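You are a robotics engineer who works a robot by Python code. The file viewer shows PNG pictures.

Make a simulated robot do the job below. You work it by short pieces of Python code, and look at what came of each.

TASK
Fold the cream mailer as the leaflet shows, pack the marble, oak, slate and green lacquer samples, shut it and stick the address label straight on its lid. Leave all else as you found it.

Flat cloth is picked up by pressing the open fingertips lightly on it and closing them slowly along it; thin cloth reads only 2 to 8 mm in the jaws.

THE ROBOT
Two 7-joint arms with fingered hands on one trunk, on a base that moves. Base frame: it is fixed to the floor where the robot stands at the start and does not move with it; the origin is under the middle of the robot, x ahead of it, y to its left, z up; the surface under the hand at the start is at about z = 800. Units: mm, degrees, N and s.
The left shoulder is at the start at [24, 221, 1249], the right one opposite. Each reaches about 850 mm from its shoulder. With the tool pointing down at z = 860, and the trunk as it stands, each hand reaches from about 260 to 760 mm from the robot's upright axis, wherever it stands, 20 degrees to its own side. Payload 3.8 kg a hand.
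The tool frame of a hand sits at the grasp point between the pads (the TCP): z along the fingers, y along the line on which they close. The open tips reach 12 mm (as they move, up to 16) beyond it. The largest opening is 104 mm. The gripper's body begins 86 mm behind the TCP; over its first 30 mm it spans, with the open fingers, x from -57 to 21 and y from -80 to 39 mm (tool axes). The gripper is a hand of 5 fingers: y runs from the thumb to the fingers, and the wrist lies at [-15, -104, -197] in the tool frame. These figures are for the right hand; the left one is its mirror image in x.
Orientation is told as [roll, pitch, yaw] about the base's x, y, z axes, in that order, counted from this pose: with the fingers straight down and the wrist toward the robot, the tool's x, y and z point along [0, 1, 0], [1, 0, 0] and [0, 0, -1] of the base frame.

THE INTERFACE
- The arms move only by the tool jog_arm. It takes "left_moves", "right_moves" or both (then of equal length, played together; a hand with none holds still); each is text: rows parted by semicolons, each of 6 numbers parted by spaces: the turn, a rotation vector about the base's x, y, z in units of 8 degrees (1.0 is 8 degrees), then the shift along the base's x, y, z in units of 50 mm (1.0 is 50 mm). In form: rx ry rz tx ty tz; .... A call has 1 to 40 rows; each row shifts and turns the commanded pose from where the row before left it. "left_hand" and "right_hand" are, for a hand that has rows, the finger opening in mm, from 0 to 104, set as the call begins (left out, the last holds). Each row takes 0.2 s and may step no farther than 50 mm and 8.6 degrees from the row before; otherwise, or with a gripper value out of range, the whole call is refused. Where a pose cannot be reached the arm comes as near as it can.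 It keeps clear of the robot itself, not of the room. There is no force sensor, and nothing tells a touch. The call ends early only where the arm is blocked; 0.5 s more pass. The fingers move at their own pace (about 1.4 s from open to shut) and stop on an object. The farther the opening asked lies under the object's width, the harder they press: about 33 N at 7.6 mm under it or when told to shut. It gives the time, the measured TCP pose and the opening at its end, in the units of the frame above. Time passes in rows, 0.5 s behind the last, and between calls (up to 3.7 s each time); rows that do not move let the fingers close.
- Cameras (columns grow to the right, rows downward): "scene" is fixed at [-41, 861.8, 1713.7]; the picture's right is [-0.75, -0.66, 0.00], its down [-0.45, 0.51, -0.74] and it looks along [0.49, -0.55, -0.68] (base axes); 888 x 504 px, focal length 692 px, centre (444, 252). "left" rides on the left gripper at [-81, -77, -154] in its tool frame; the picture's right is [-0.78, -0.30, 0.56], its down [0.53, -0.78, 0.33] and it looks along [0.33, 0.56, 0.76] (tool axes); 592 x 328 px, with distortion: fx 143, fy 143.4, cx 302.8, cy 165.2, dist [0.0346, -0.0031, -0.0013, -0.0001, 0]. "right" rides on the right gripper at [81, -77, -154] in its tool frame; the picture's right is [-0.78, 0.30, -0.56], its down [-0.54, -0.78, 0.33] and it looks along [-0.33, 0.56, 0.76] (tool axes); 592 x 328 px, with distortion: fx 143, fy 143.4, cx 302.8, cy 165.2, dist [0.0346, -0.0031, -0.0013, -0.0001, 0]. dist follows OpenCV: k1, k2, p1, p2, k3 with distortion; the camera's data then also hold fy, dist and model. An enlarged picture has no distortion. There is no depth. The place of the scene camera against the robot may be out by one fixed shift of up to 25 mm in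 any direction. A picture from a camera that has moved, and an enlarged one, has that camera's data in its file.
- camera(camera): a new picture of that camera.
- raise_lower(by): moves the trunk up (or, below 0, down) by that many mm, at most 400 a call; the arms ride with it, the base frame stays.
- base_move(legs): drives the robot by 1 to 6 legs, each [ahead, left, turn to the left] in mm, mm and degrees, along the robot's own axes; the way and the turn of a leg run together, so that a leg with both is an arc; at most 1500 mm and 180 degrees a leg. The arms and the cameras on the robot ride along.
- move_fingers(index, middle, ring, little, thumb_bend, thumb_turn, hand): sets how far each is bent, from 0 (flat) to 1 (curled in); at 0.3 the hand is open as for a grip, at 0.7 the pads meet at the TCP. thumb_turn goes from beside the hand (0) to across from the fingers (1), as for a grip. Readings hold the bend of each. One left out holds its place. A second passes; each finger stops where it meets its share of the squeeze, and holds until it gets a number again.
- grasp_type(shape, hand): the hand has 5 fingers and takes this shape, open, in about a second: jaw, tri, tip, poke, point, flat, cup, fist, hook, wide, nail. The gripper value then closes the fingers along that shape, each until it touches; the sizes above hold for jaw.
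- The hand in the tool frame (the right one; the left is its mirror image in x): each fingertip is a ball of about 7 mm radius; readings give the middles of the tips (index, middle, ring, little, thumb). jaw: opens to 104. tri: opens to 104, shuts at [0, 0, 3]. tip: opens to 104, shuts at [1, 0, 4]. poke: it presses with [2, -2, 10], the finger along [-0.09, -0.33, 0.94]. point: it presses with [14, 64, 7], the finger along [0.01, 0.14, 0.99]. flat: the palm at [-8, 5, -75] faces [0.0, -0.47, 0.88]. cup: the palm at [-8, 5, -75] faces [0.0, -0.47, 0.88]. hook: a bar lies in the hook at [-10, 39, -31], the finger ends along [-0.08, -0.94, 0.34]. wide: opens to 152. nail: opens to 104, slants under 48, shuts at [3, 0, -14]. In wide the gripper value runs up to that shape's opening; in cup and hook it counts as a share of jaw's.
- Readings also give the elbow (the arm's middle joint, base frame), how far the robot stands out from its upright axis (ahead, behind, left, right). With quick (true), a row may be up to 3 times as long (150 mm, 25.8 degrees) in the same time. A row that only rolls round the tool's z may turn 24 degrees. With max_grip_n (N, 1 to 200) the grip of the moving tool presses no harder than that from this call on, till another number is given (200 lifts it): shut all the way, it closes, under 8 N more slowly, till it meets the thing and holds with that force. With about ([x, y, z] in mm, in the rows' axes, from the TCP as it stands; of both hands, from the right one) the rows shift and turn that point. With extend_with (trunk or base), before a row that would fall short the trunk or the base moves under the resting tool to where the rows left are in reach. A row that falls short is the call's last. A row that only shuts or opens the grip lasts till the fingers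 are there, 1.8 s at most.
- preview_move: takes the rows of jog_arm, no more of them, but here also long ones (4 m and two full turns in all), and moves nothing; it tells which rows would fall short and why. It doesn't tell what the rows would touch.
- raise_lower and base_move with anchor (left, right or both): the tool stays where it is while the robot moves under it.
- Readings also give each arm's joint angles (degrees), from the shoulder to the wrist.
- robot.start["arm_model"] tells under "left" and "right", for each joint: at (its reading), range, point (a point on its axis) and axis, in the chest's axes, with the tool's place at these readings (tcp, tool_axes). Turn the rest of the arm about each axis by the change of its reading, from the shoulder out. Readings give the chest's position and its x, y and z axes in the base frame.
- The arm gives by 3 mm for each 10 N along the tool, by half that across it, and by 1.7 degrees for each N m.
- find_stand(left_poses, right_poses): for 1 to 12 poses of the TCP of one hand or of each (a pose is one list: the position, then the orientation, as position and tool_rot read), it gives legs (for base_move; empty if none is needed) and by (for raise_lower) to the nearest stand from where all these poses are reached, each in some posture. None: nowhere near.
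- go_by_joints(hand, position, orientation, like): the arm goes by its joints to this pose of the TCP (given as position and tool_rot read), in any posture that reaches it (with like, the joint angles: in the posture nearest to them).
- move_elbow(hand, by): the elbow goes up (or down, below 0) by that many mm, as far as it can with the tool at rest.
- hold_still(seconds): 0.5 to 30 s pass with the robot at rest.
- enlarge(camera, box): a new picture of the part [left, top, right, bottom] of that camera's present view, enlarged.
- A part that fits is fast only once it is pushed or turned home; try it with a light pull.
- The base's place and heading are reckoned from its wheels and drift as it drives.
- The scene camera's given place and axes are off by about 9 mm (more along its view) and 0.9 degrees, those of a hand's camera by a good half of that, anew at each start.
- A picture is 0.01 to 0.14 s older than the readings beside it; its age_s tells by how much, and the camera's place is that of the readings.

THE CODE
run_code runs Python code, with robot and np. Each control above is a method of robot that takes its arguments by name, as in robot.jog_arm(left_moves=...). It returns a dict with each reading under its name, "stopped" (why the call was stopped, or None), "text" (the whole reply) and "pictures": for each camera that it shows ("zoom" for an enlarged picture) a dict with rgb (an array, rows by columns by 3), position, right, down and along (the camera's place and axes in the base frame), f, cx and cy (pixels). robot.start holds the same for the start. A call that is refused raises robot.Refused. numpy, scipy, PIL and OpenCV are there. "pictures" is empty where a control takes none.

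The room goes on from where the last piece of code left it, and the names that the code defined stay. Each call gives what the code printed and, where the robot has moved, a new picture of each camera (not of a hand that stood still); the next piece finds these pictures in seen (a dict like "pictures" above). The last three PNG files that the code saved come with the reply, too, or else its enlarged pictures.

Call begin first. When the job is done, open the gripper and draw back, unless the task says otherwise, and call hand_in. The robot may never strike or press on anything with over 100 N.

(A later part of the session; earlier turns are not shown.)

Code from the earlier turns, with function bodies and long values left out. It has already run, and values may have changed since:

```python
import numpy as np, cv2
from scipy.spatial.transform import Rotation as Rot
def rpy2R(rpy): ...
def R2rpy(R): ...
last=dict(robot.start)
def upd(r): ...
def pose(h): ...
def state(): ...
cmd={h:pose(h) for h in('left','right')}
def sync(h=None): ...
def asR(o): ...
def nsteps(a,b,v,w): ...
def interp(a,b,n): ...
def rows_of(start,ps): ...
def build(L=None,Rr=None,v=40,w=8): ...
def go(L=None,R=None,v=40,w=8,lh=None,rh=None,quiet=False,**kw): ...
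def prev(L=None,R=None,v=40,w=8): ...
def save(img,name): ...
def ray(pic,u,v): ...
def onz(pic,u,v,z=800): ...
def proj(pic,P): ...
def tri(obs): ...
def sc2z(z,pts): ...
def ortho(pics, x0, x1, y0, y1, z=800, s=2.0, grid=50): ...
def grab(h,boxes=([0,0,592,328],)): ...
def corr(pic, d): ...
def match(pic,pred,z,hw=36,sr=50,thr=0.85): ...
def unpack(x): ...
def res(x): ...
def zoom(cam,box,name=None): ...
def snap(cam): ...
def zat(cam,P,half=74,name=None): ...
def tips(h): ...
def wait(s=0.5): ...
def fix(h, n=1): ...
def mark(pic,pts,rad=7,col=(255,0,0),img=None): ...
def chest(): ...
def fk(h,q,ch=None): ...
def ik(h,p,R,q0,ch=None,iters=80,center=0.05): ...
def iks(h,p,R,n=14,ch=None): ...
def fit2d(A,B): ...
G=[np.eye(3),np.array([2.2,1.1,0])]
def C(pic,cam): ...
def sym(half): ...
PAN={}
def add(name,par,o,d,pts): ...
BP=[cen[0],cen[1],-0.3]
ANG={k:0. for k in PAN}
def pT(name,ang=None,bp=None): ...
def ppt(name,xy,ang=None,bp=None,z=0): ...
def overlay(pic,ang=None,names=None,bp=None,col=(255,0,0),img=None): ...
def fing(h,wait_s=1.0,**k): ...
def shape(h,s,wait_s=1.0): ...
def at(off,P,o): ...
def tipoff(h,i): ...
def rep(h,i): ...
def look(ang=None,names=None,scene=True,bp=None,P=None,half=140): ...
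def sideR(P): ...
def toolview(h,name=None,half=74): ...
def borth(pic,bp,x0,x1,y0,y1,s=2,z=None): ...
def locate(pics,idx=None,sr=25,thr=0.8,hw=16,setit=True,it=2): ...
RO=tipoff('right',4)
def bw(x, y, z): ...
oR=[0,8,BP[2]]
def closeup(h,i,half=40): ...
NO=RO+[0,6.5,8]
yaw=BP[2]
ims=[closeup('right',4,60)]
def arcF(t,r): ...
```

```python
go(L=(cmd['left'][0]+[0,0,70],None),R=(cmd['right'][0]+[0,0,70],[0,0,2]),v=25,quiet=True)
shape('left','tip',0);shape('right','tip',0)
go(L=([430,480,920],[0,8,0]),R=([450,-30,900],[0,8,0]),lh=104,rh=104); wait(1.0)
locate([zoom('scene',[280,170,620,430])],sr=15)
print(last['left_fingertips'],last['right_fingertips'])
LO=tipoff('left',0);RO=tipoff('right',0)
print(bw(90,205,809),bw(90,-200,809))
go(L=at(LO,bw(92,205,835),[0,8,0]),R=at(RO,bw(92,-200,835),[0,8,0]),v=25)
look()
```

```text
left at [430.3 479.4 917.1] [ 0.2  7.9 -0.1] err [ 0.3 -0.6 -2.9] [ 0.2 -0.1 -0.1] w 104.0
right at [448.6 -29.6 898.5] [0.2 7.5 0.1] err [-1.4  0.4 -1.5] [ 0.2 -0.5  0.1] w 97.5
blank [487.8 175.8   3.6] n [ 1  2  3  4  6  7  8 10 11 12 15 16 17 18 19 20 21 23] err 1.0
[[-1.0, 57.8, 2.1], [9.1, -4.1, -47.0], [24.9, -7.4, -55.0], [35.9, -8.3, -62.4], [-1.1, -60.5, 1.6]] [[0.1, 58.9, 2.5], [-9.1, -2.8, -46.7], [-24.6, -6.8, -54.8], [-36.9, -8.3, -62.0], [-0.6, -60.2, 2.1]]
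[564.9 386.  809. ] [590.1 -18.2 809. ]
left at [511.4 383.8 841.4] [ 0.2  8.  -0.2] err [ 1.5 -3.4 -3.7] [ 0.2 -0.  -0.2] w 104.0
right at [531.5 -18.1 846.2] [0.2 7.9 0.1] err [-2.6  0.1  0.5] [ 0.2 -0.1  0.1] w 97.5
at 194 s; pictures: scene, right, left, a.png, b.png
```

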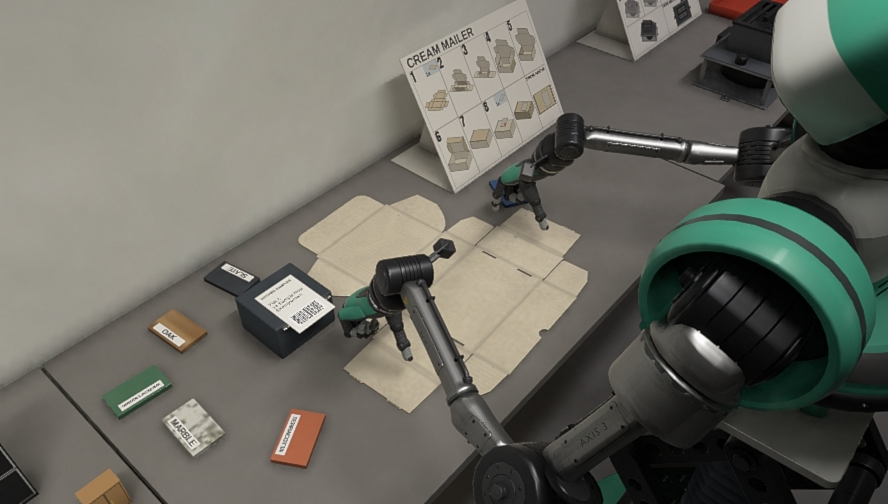

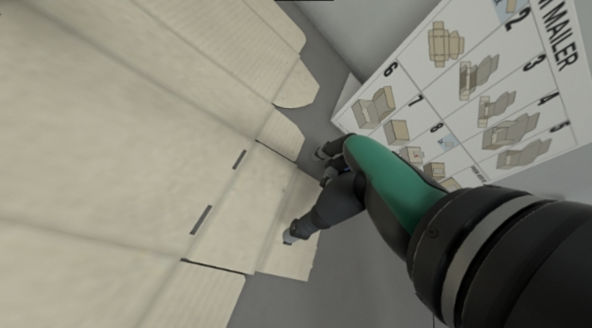

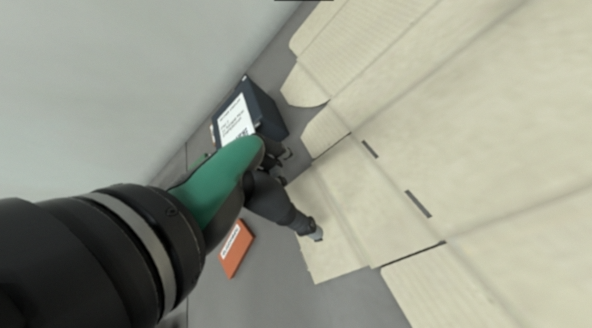

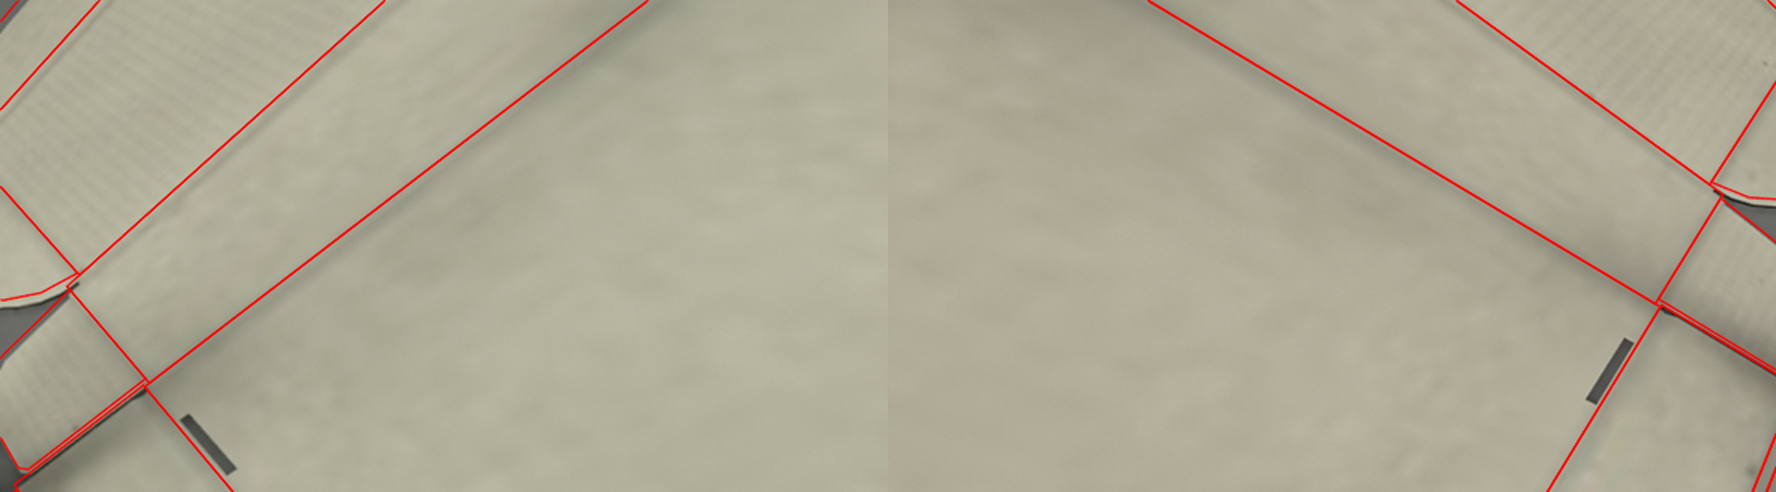

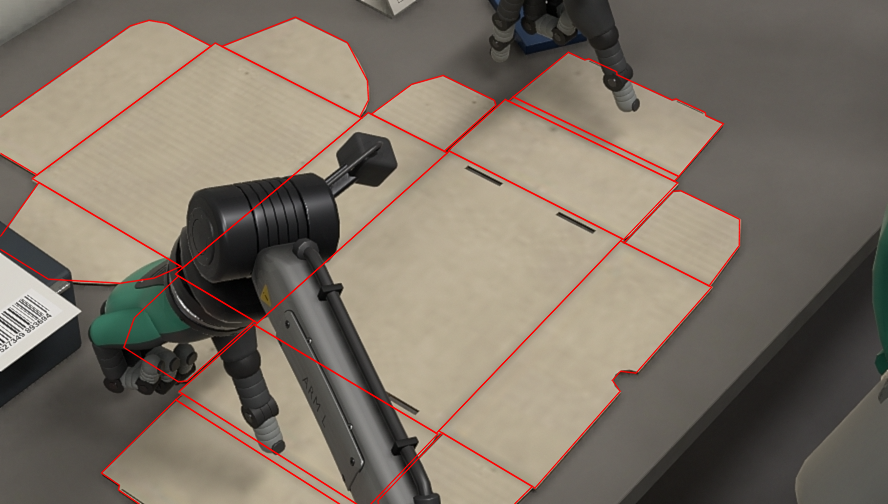

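```python
def both(L=None,R=None,**k): return go(L=L,R=R,quiet=True,**k)
def trim(*hs):
    tg={h:cmd[h] for h in hs}
    for h in hs: sync(h)
    go(L=tg.get('left'),R=tg.get('right'),quiet=True)
oo=[0,8,0]
pl=bw(90,205,0);pr=bw(90,-200,0)
both(at(LO,[pl[0],pl[1],818],oo),at(RO,[pr[0],pr[1],818],oo),v=10); trim('left','right'); rep('left',0);rep('right',0)
for z in (811,808,806.5):
    both(at(LO,[pl[0],pl[1],z],oo),at(RO,[pr[0],pr[1],z],oo),v=4); rep('left',0);rep('right',0)
both(at(LO,[500,pl[1],806.5],oo),at(RO,[500,pr[1],806.5],oo),v=6); rep('left',0);rep('right',0)
BP[0]=420;BP[2]=0
locate([zoom('scene',[300,170,660,450])],sr=35)
```

```text
left tip [564.3 386.6 815.9] tcp err [-0.6  0.7 -2.2] rot [0.2, 7.9, -0.1] off [-1.0, 57.8, 2.1] [0.3, 0.93, 0.95, 0.96, 0.3, 0.97]
right tip [591.1 -17.8 818.2] tcp err [1.  0.3 0.1] rot [0.2, 7.9, 0.1] off [0.1, 58.9, 2.5] [0.31, 0.93, 0.95, 0.96, 0.3, 0.97]
left tip [565.7 386.4 808.8] tcp err [ 0.8  0.6 -2.3] rot [0.2, 7.9, -0.2] off [-1.0, 57.8, 2.1] [0.3, 0.93, 0.95, 0.96, 0.3, 0.97]
right tip [589.  -18.2 811.5] tcp err [-1.1 -0.   0.3] rot [0.3, 7.8, 0.0] off [0.1, 58.9, 2.5] [0.31, 0.93, 0.95, 0.96, 0.3, 0.97]
left tip [564.3 387.  808.7] tcp err [-0.6  1.2  0.6] rot [0.2, 7.9, -0.2] off [-1.0, 57.8, 2.1] [0.3, 0.93, 0.95, 0.96, 0.3, 0.97]
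right tip [589.7 -17.8 808.1] tcp err [-0.4  0.4 -0.1] rot [0.3, 7.8, 0.0] off [0.1, 58.9, 2.5] [0.31, 0.93, 0.95, 0.96, 0.3, 0.97]
left tip [565.9 386.4 807. ] tcp err [-0.   0.2  0.7] rot [0.1, 7.8, -0.1] off [-0.7, 58.9, 2.3] [0.3, 0.93, 0.95, 0.96, 0.3, 0.97]
right tip [589.7 -19.4 806.9] tcp err [-0.4 -1.2  0.2] rot [0.3, 7.8, 0.0] off [0.1, 58.9, 2.5] [0.31, 0.93, 0.95, 0.96, 0.3, 0.97]
left tip [491.4 388.9 807.6] tcp err [-0.9  1.9  1.6] rot [0.1, 7.4, -0.2] off [0.2, 50.2, 4.2] [0.36, 0.93, 0.95, 0.96, 0.33, 0.97]
right tip [489.4 -20.7 807.5] tcp err [ 1.1 -2.3  1.7] rot [-0.2, 8.0, 0.0] off [-0.1, 47.4, 4.9] [0.38, 0.93, 0.95, 0.96, 0.3, 0.97]
blank [414.9 179.8  -0.3] n [ 2  3  4  5  6  8 11 12 15 16 17 18 19 20 21 22 23] err 1.0
at 205 s; pictures: scene, right, left, 347_zoom.png
```

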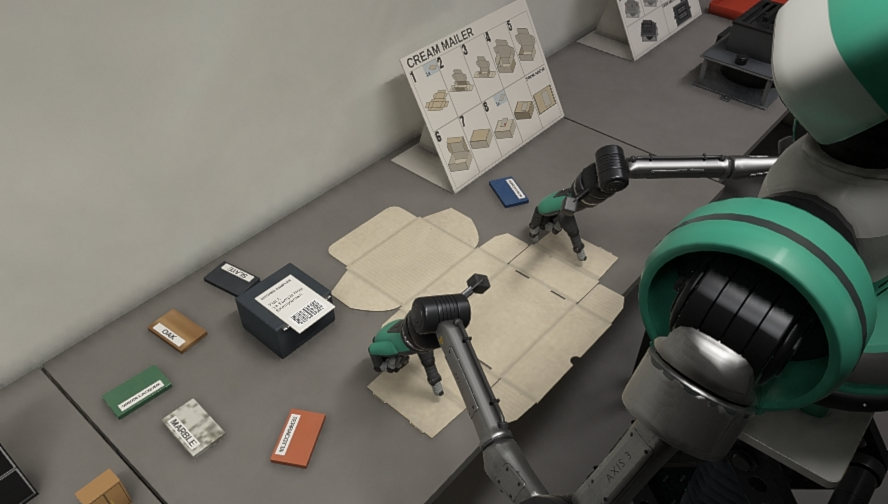

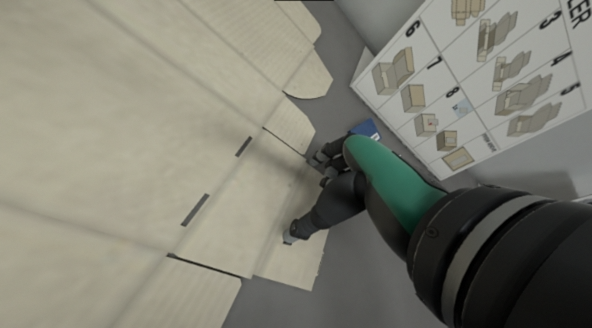

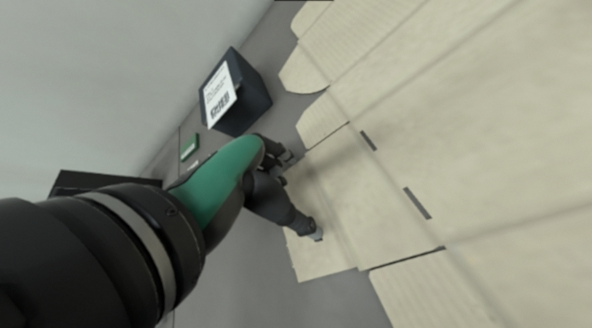

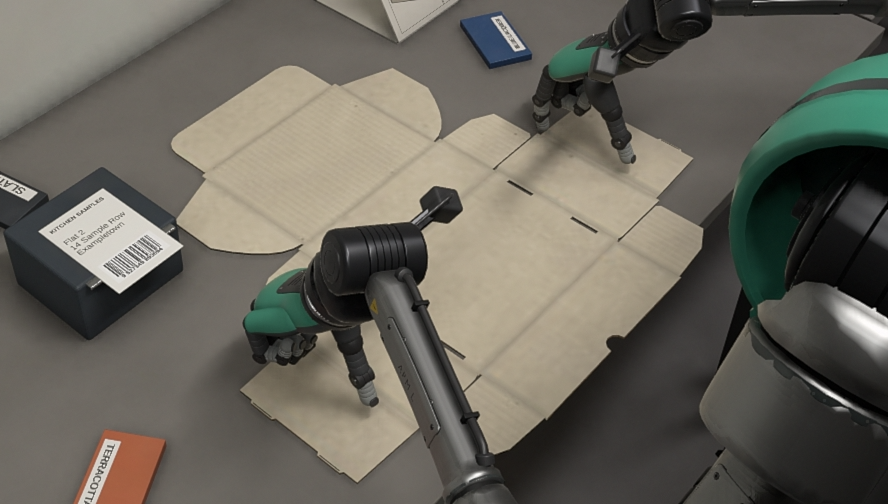

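```python
both(at(LO,[424,pl[1]-3,807.2],oo),at(RO,[425,pr[1]-3,807.2],oo),v=6); rep('left',0);rep('right',0)
both(at(LO,[432,pl[1]-3,808],oo),at(RO,[433,pr[1]-3,808],oo),v=6)
both(at(LO,[435,pl[1]+20,930],oo),at(RO,[435,pr[1]-20,930],oo),v=25)
r=upd(robot.base_move(legs=[[-90,0,0]])); state(); sync()
BP[0]=340
locate([zoom('scene',[330,190,690,470])],sr=30)
```

```text
left tip [413.3 384.8 806.3] tcp err [0.3 1.2 0.9] rot [0.2, 7.9, -0.1] off [-0.3, 47.1, 5.5] [0.38, 0.93, 0.95, 0.96, 0.33, 0.97]
right tip [415.2 -19.9 809.4] tcp err [ 1.5 -0.3  2.6] rot [-0.1, 7.6, -0.2] off [1.9, 47.7, 4.8] [0.38, 0.93, 0.95, 0.96, 0.33, 0.97]
left [290.4, 410.8, 941.4] [0.2, 8.0, -0.1] w 99.5 tip J [-1.5, 47.0, -5.8, 134.7, 33.4, -88.1, 34.3] el [-46.6, 596.0, 1048.9]
right [290.7, -36.8, 938.8] [-0.1, 8.3, -0.1] w 96.0 tip J [18.7, 59.8, -32.4, 135.0, 36.5, -83.9, 53.5] el [4.1, -302.6, 1102.9]
t 214.6 base [-83.5, 163.5, -0.3] chest [-100.2, 163.2, 1251.1] stopped None
blank [358.9 171.8   6. ] n [ 3  4  5  6  7  8  9 11 12 14 15 16 17 18 19 20 21 22 23] err 1.3
at 215 s; pictures: scene, right, left, 353_zoom.png
```

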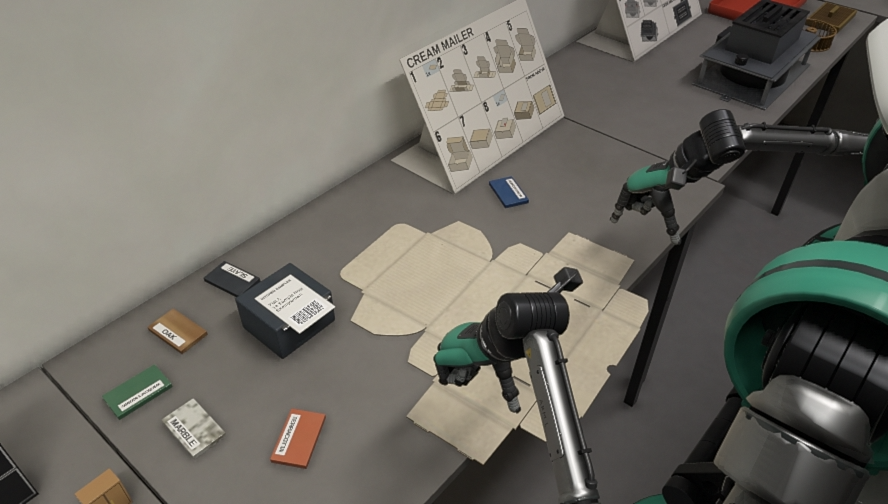

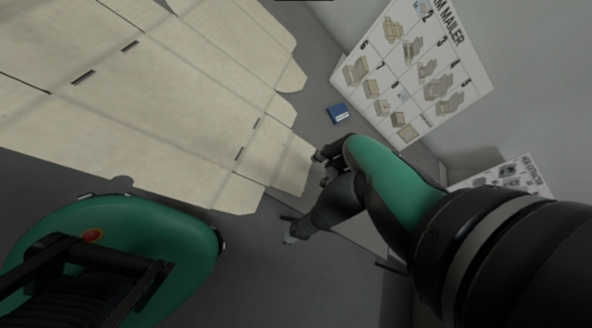

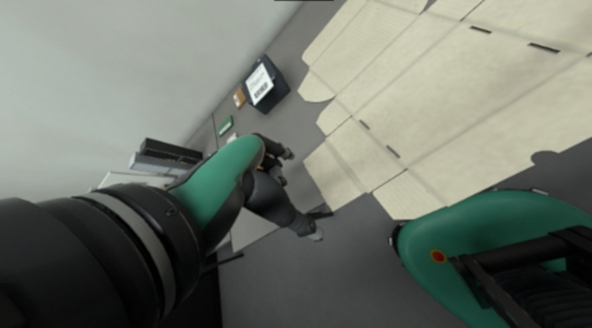

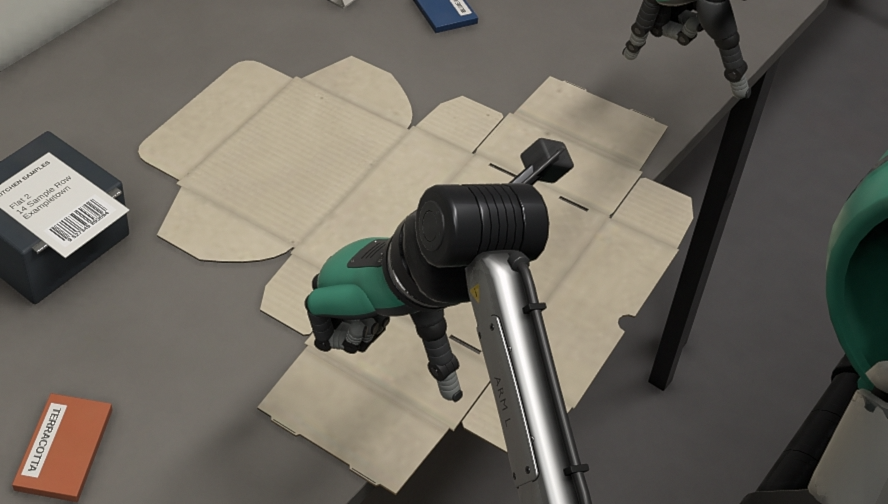

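```python
def regis(boxes={'right':([0,0,296,168],[60,40,356,208]),'left':([296,0,592,168],[280,40,576,208])},idx=None):
    bs=list(BP)
    b=locate([zoom(c,x) for c in boxes for x in boxes[c]],idx=idx,sr=15,setit=False)
    if b is None: return
    Rz=Rot.from_euler('z',b[2]-bs[2],degrees=True).as_matrix()
    t=np.array([b[0],b[1],0])-Rz@[bs[0],bs[1],0]
    G[0]=Rz@G[0];G[1]=Rz@G[1]+t;BP[:]=b;print('G',G[1],np.degrees(np.arctan2(G[0][1,0],G[0][0,0])))
regis()
shape('right','nail',1.5); go(R=[(None,None)]*8,rh=46,quiet=True)
RO=tipoff('right',0); oo=[0,8,3]
both(R=[at(RO,bw(95,-225,860),oo),at(RO,bw(95,-225,818),oo)],v=25); trim('right'); rep('right',0)
p=bw(95,-225,0)
for z in (810,807,805.5):
    both(R=at(RO,[p[0],p[1],z],oo),v=4); rep('right',0)
both(R=at(RO,[420,p[1],805.5],[0,8,0]),v=5); rep('right',0)
both(R=[at(RO,[428,p[1],807],[0,8,0]),at(RO,[428,p[1]-20,900],[0,8,0])],v=20)
BP[0]=340;BP[2]=0
locate([zoom('scene',[330,190,690,470])],sr=30)
```

```text
blank [357.2 172.5   6. ] n [ 0  1  2  3 11 15 18 21 22 23  0  1  2  3  4  7  8 11 15 16 18 19 23  0  1  2  3  4  9 13 17 20 22 23  0  1  3  4  5  9 13 14 17 20 22] err 2.0
G [0.4 2.1 0. ] -0.04208213421324025
right tip [474.5 -42.7 818.6] tcp err [-0.6 -1.4  0.5] rot [0.0, 7.8, 3.0] off [0.8, 30.0, -15.1] [0.61, 0.93, 0.95, 0.96, 0.4, 1.0]
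right tip [475.  -42.3 810. ] tcp err [-0.1 -1.  -0.1] rot [0.0, 7.8, 3.0] off [0.8, 30.0, -15.1] [0.61, 0.93, 0.95, 0.96, 0.4, 1.0]
right tip [474.4 -42.9 808.3] tcp err [-0.7 -1.6  1.2] rot [0.0, 7.8, 3.0] off [0.8, 30.0, -15.1] [0.61, 0.93, 0.95, 0.96, 0.4, 1.0]
right tip [474.1 -42.5 808.5] tcp err [-1.2 -1.4  2.2] rot [0.1, 7.6, 3.1] off [1.0, 30.2, -15.7] [0.61, 0.93, 0.95, 0.96, 0.4, 1.0]
right tip [420.5 -43.7 807.7] tcp err [ 1.1 -1.8  2.7] rot [-0.2, 7.5, -0.1] off [0.2, 29.6, -14.3] [0.61, 0.93, 0.95, 0.96, 0.4, 1.0]
blank [342.1 179.4   0.5] n [ 3  4  5  7  8  9 10 11 12 14 15 16 17 18 19 20 21 22 23] err 1.1
at 233 s; pictures: scene, right, 357_zoom.png, 358_zoom.png, 369_zoom.png
```

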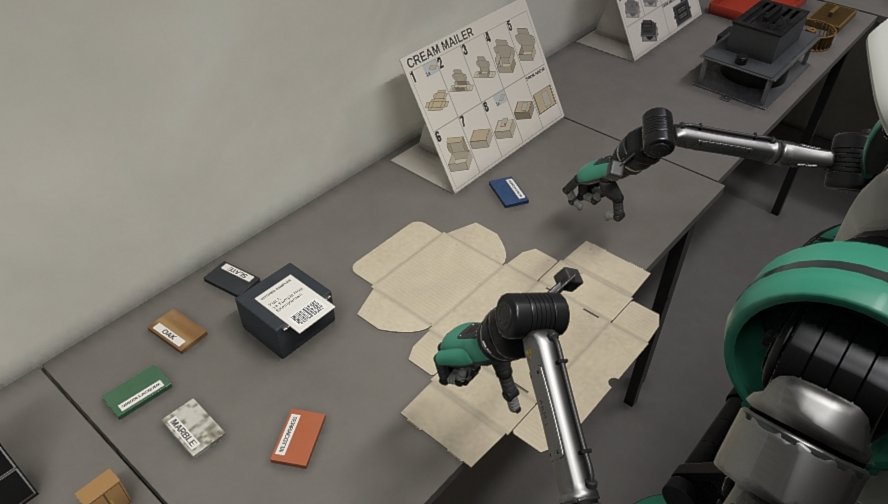

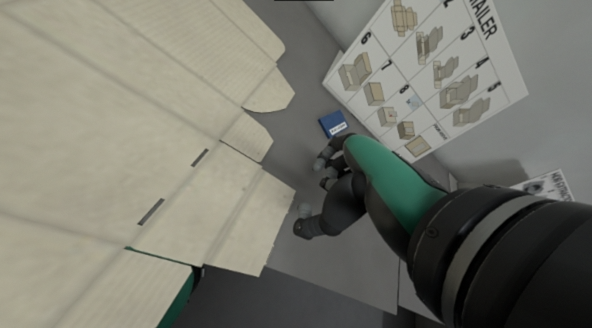

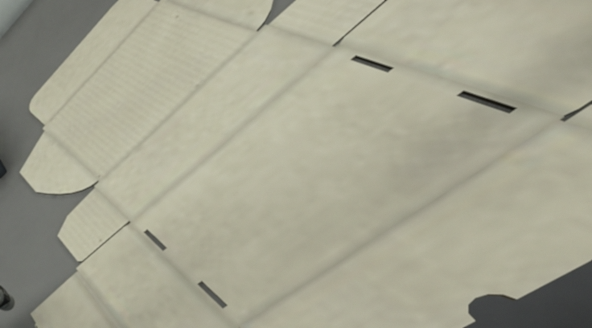

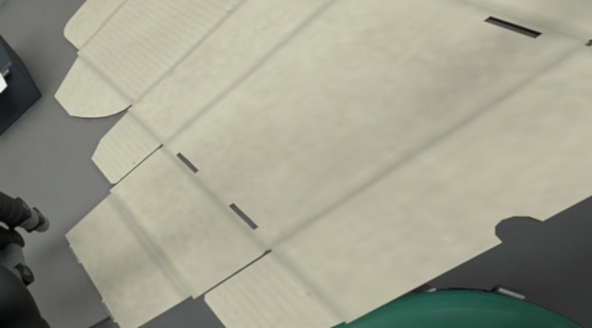

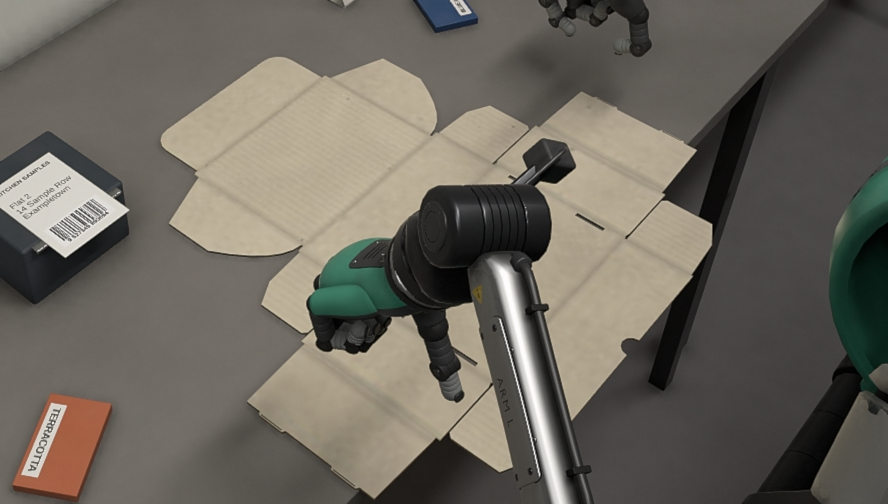

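```python
shape('left','jaw',0); fing('right',index=1.0,wait_s=1.5); RO=tipoff('right',4)
oL=[0,0,-90]
def arc(name,th,r,s,off=9):
    # point beside panel `name` turned by th about its own hinge (others as in ANG): r from the hinge, s along it, off behind the outer face
    a=dict(ANG);a[name]=th;par,o,d,_=PAN[name];al=np.array([0,1.]) if d[0]!=0 else np.array([1.,0])
    return ppt(name,o+r*d+s*al,a,z=-off)[0]
ZT=802.8
path=[at(RO,bw(-185,-85,850),[0,-30,20]),at(RO,bw(-180,-85,787),[0,-30,20]),at(RO,bw(-142,-85,787),[0,-30,20])]
fold=[at(RO,arc('F',t,np.interp(t,[0,30,60],[66,62,58]),-85,10),[0,np.interp(t,[0,40,130],[-30,-30,5]),np.interp(t,[0,40,90],[20,20,5])]) for t in range(0,131,10)]
prev(R=path+fold)
both(L=[(bw(38,52,900),oL),(bw(38,52,825),oL)],R=path[0],lh=104); trim('left','right')
for z in (815,811,808):
    both(L=(bw(38,52,z),oL),v=6); print(z,pose('left')[0],last['left_tool_rot'],tips('left')[:,2])
both(R=path[1:2],v=20); rep('right',4); state()
```

```text
right [1.0, 0.93, 0.95, 0.96, 0.4, 1.0] [[5.8, -5.4, -58.0], [-9.4, -4.2, -46.9], [-24.6, -6.8, -54.8], [-35.7, -8.9, -62.6], [1.2, -30.2, -15.3]]
every row is in reach
right fingertips at the last pose, as now bent (base frame): [[325.0, 100.0, 892.0], [326.0, 85.0, 881.0], [325.0, 69.0, 890.0], [326.0, 58.0, 897.0], [296.0, 92.0, 852.0]]
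815 [381.3 231.8 814.1] [0.2, 0.1, -89.6] [811.  809.8 813.2 833.3 811.8]
811 [381.3 229.9 813.2] [0.4, -0.3, -89.7] [811.  809.4 812.8 832.9 810.5]
808 [382.6 230.6 813.1] [0.5, -1.0, -89.8] [811.6 809.9 813.5 833.6 809.6]
right tip [160.7  91.2 786. ] tcp err [-2.2 -1.5 -1. ] rot [0.1, -29.9, 20.0] off [1.2, -30.2, -15.3] [1.0, 0.93, 0.95, 0.96, 0.4, 1.0]
left [382.5, 230.8, 813.2] [0.5, -1.0, -89.7] w 104.2 jaw J [34.0, 23.2, -39.2, 77.8, 70.1, -73.0, -65.7] el [101.1, 482.0, 1026.2]
right [192.9, 101.7, 787.8] [0.1, -29.9, 20.0] w 35.6 fingers J [-19.2, 43.2, -50.7, 120.0, -67.1, -38.2, 88.3] el [-136.9, -243.5, 1029.3]
t 244.9 base [-83.4, 163.5, -0.3] chest [-103.7, 163.9, 1253.1] stopped None
at 245 s; pictures: scene, right, left
```

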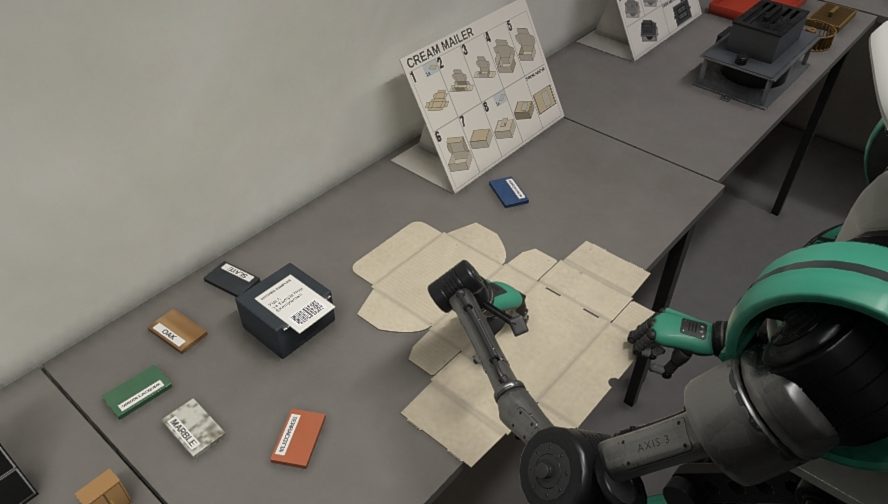

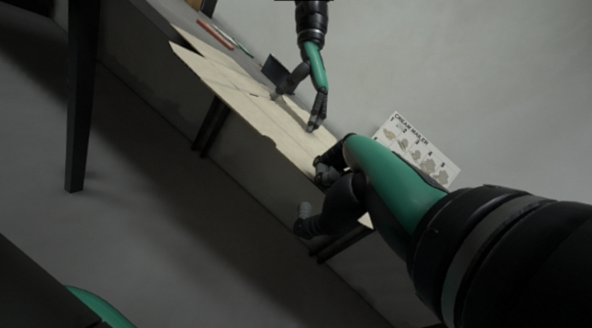

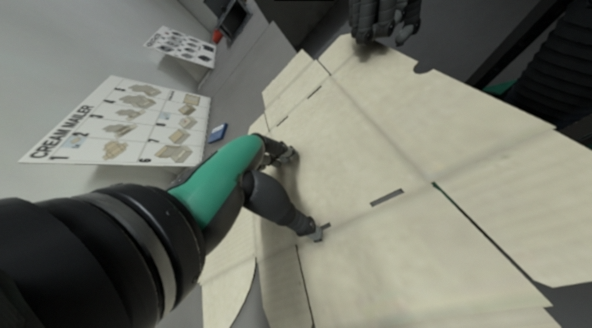

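```python
both(R=[at(RO,bw(-180,-85,789),[0,-30,20]),at(RO,bw(-141,-85,789),[0,-30,20])],v=8); ims=[closeup('right',4,70)]
both(R=fold[:4],v=6); rep('right',4); ims.append(closeup('right',4,70))
both(R=fold[4:7],v=6); rep('right',4); ims.append(closeup('right',4,70))
save(np.vstack(ims),'c.png')
ANG['F']=60; look(P=bw(-80,0,830))
```

```text
right tip [207.7  91.1 822.1] tcp err [-0.9 -2.6 -1. ] rot [0.0, -30.0, 20.0] off [1.7, -31.1, -13.6] [1.0, 0.93, 0.95, 0.96, 0.39, 1.0]
right tip [226.8  89.  843.4] tcp err [-2.5 -3.5 -2.4] rot [0.0, -22.5, 14.2] off [0.6, -31.7, -14.2] [1.0, 0.93, 0.95, 0.96, 0.38, 1.0]
at 257 s; pictures: scene, right, left, c.png, a.png, b.png
```

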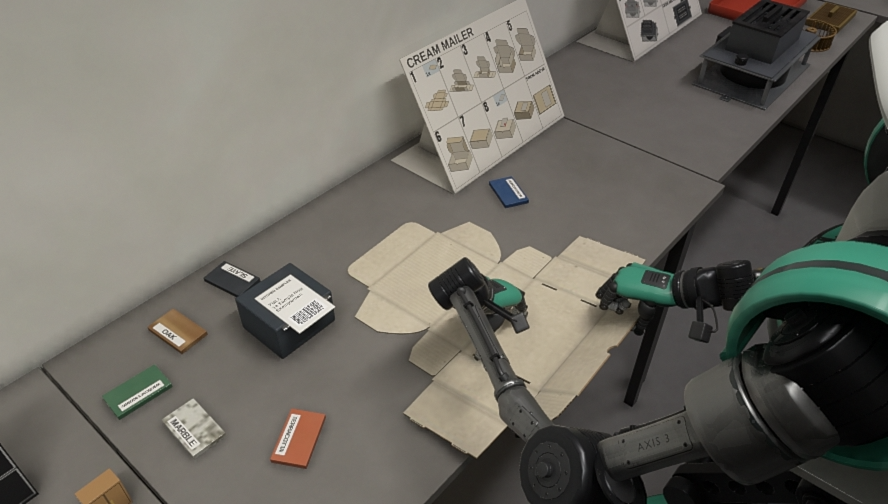

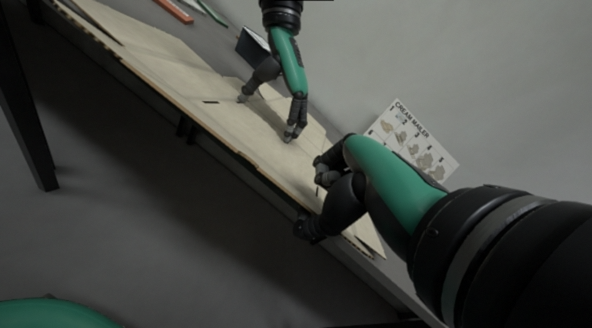

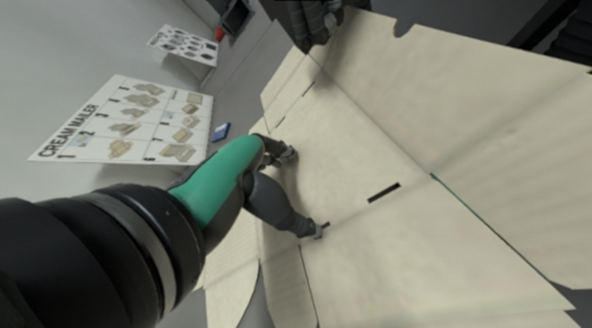

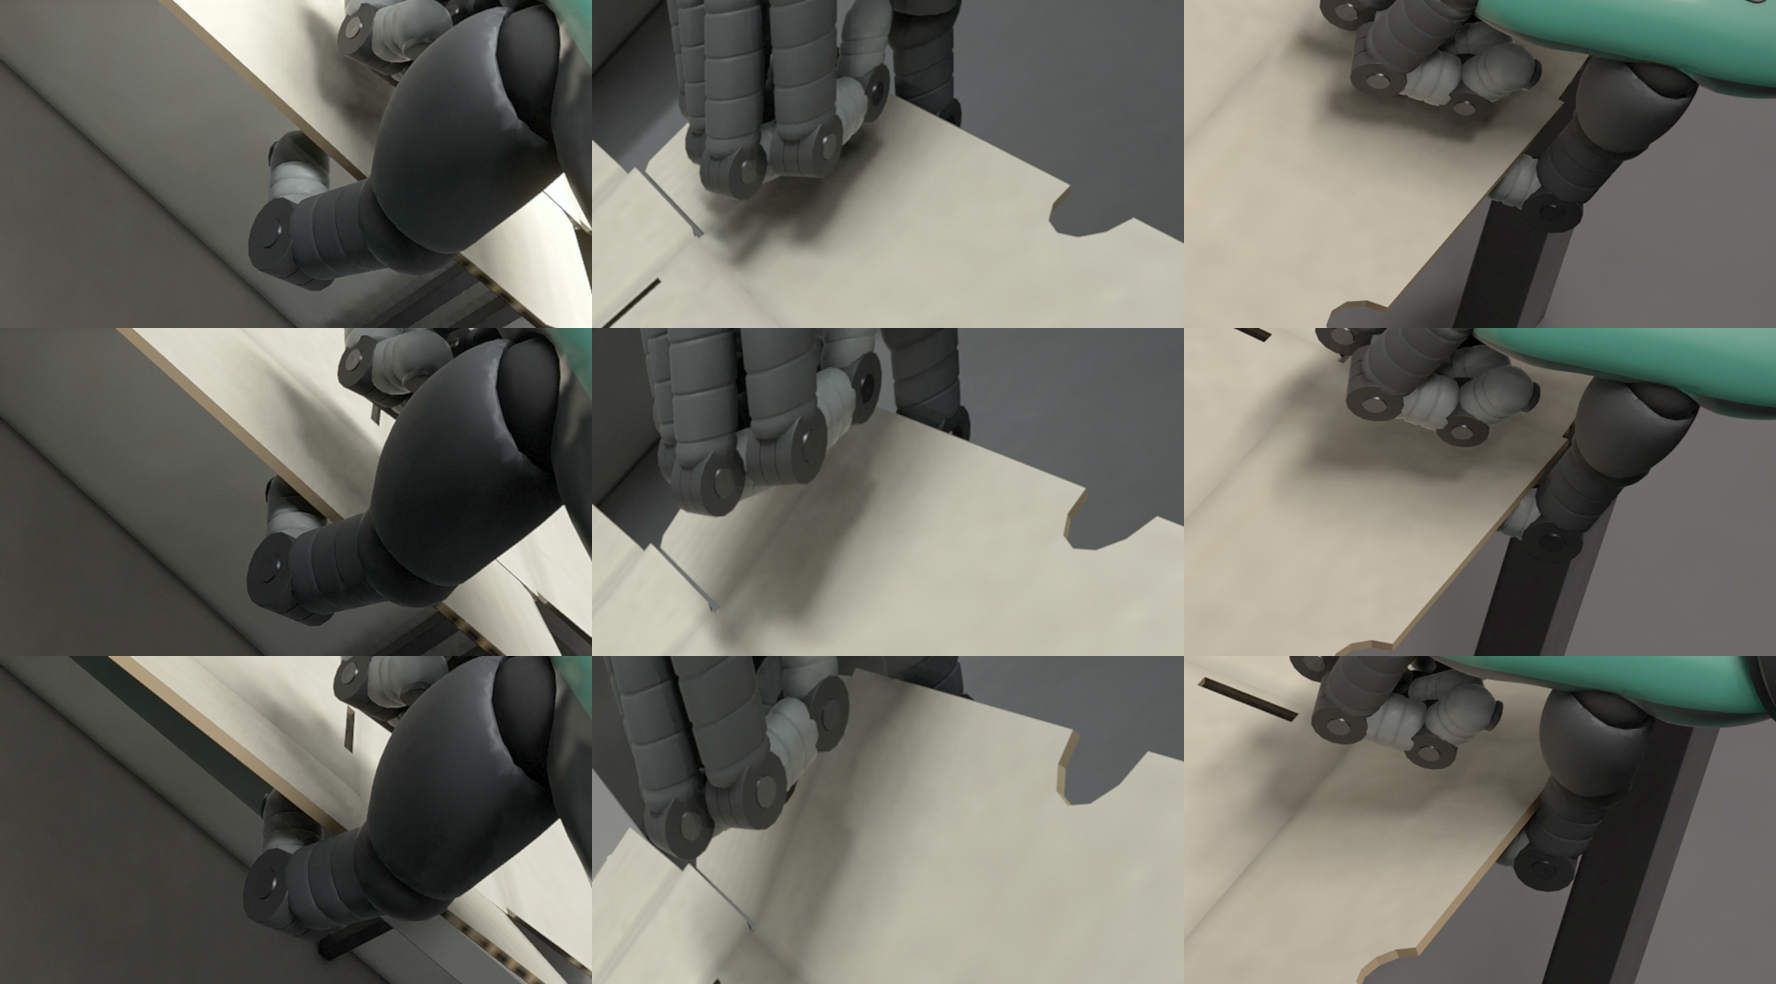

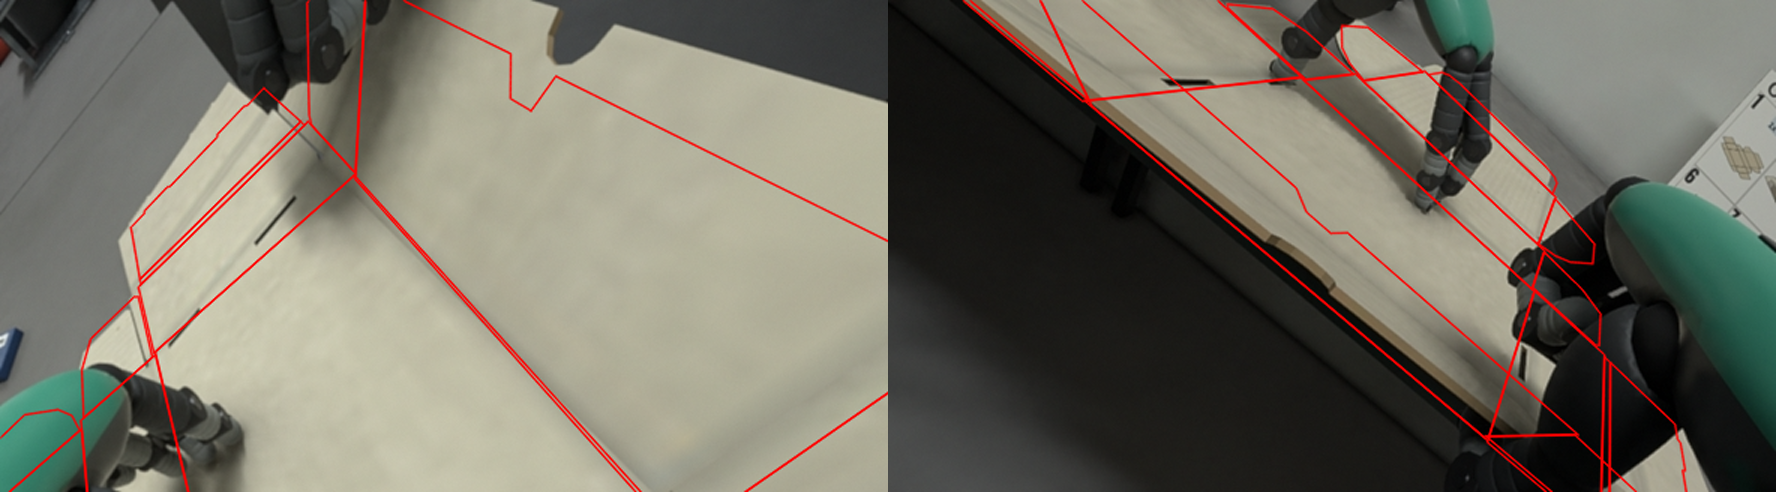

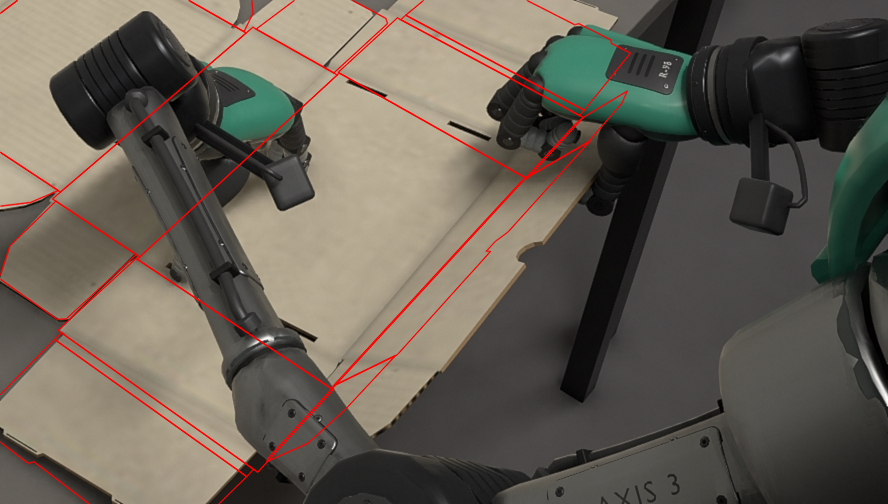

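```python
both(R=fold[7:11],v=6); rep('right',4); print(pose('left')[0],last['left_tool_rot'],tips('left')[:,2])
locate([zoom('scene',[330,190,690,470])],idx=[9,11,17,18,19,20,21,22,23],sr=20)
ANG['F']=95; look(P=bw(-60,0,830))
```

```text
right tip [265.1  90.3 857.7] tcp err [-1.1 -2.1 -0.3] rot [0.2, -6.4, 5.1] off [0.1, -32.5, -12.9] [1.0, 0.93, 0.95, 0.96, 0.38, 1.0]
[387.6 228.4 815.1] [0.9, -1.3, -89.0] [813.1 812.2 816.  836.2 812.9]
blank [349.6 174.8   3.5] n [ 9 11 17 18 19 20 21 22 23] err 0.9
at 263 s; pictures: scene, right, a.png, b.png
```

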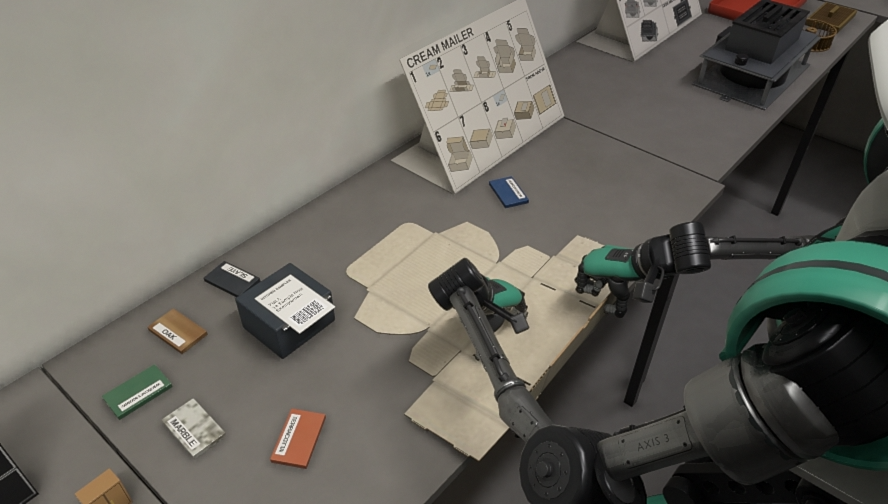

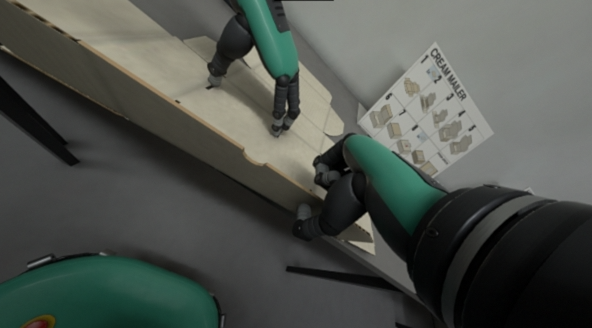

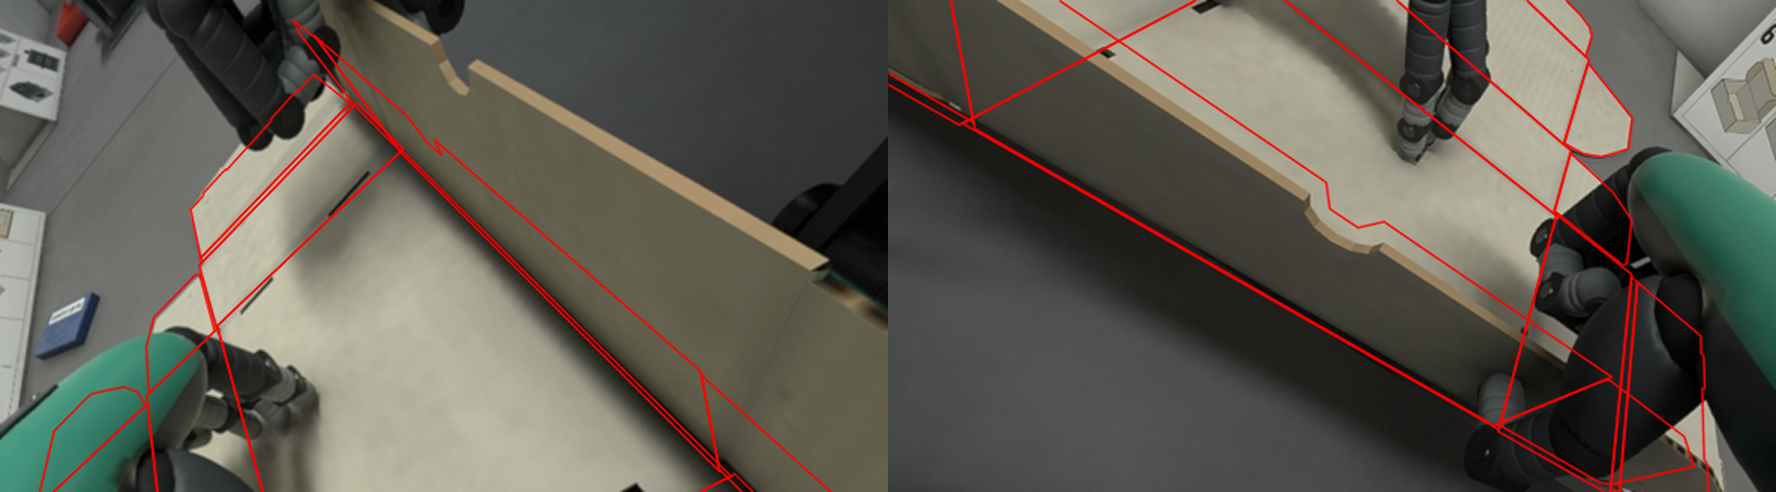

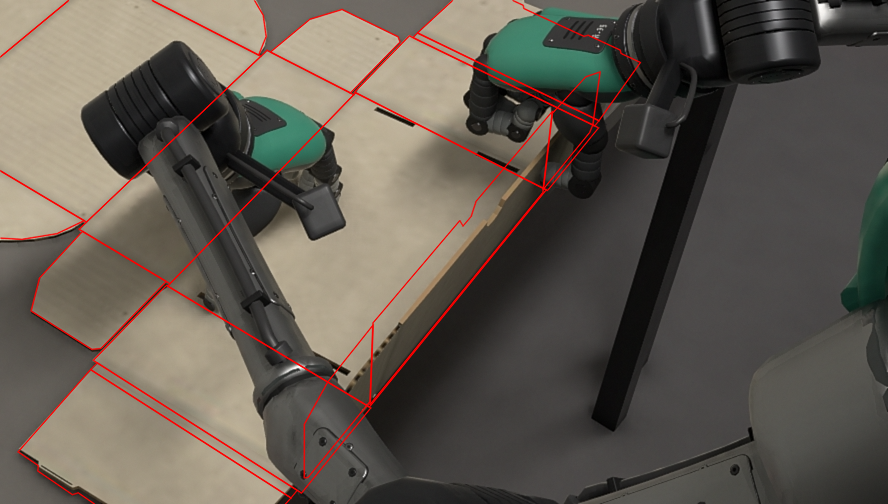

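```python
both(L=(cmd['left'][0]+[0,0,-1.5],None))
fold2=[at(RO,arc('F',t,58,-80,10)+[0,0,3],[0,np.interp(t,[90,130],[-6,5]),5]) for t in range(95,126,10)]
both(R=fold2,v=6); rep('right',4); print(pose('left')[0],last['left_tool_rot'],tips('left')[:,2])
locate([zoom('scene',[330,190,690,470])],idx=[9,11,17,18,19,20,21,22,23],sr=20)
ANG['F']=115; look(P=bw(-60,0,830)); import shutil; shutil.copy('b.png','c.png')
both(R=[at(RO,bw(-130,-80,862),[0,-6,5])],v=8); wait(1); print(pose('left')[0],last['left_tool_rot'],tips('left')[:,2])
locate([zoom('scene',[330,190,690,470])],idx=[9,11,17,18,19,20,21,22,23],sr=20)
ANG['F']=80; look(P=bw(-60,0,830))
```

```text
right tip [300.9  89.1 858. ] tcp err [-2.3 -1.8  1.9] rot [0.0, 3.8, 5.0] off [0.4, -31.6, -13.7] [1.0, 0.93, 0.95, 0.96, 0.38, 1.0]
[384.5 229.6 813.2] [0.7, -1.2, -89.1] [811.1 809.6 813.9 834.  810.4]
blank [349.5 174.5   3.6] n [ 9 11 17 18 19 20 21 22 23] err 0.9
[384.2 229.8 812.8] [0.7, -1.1, -89.2] [810.6 809.1 813.4 833.5 811.1]
blank [349.5 174.5   3.7] n [ 9 11 17 18 19 20 21 22 23] err 0.8
at 276 s; pictures: scene, right, c.png, a.png, b.png
```

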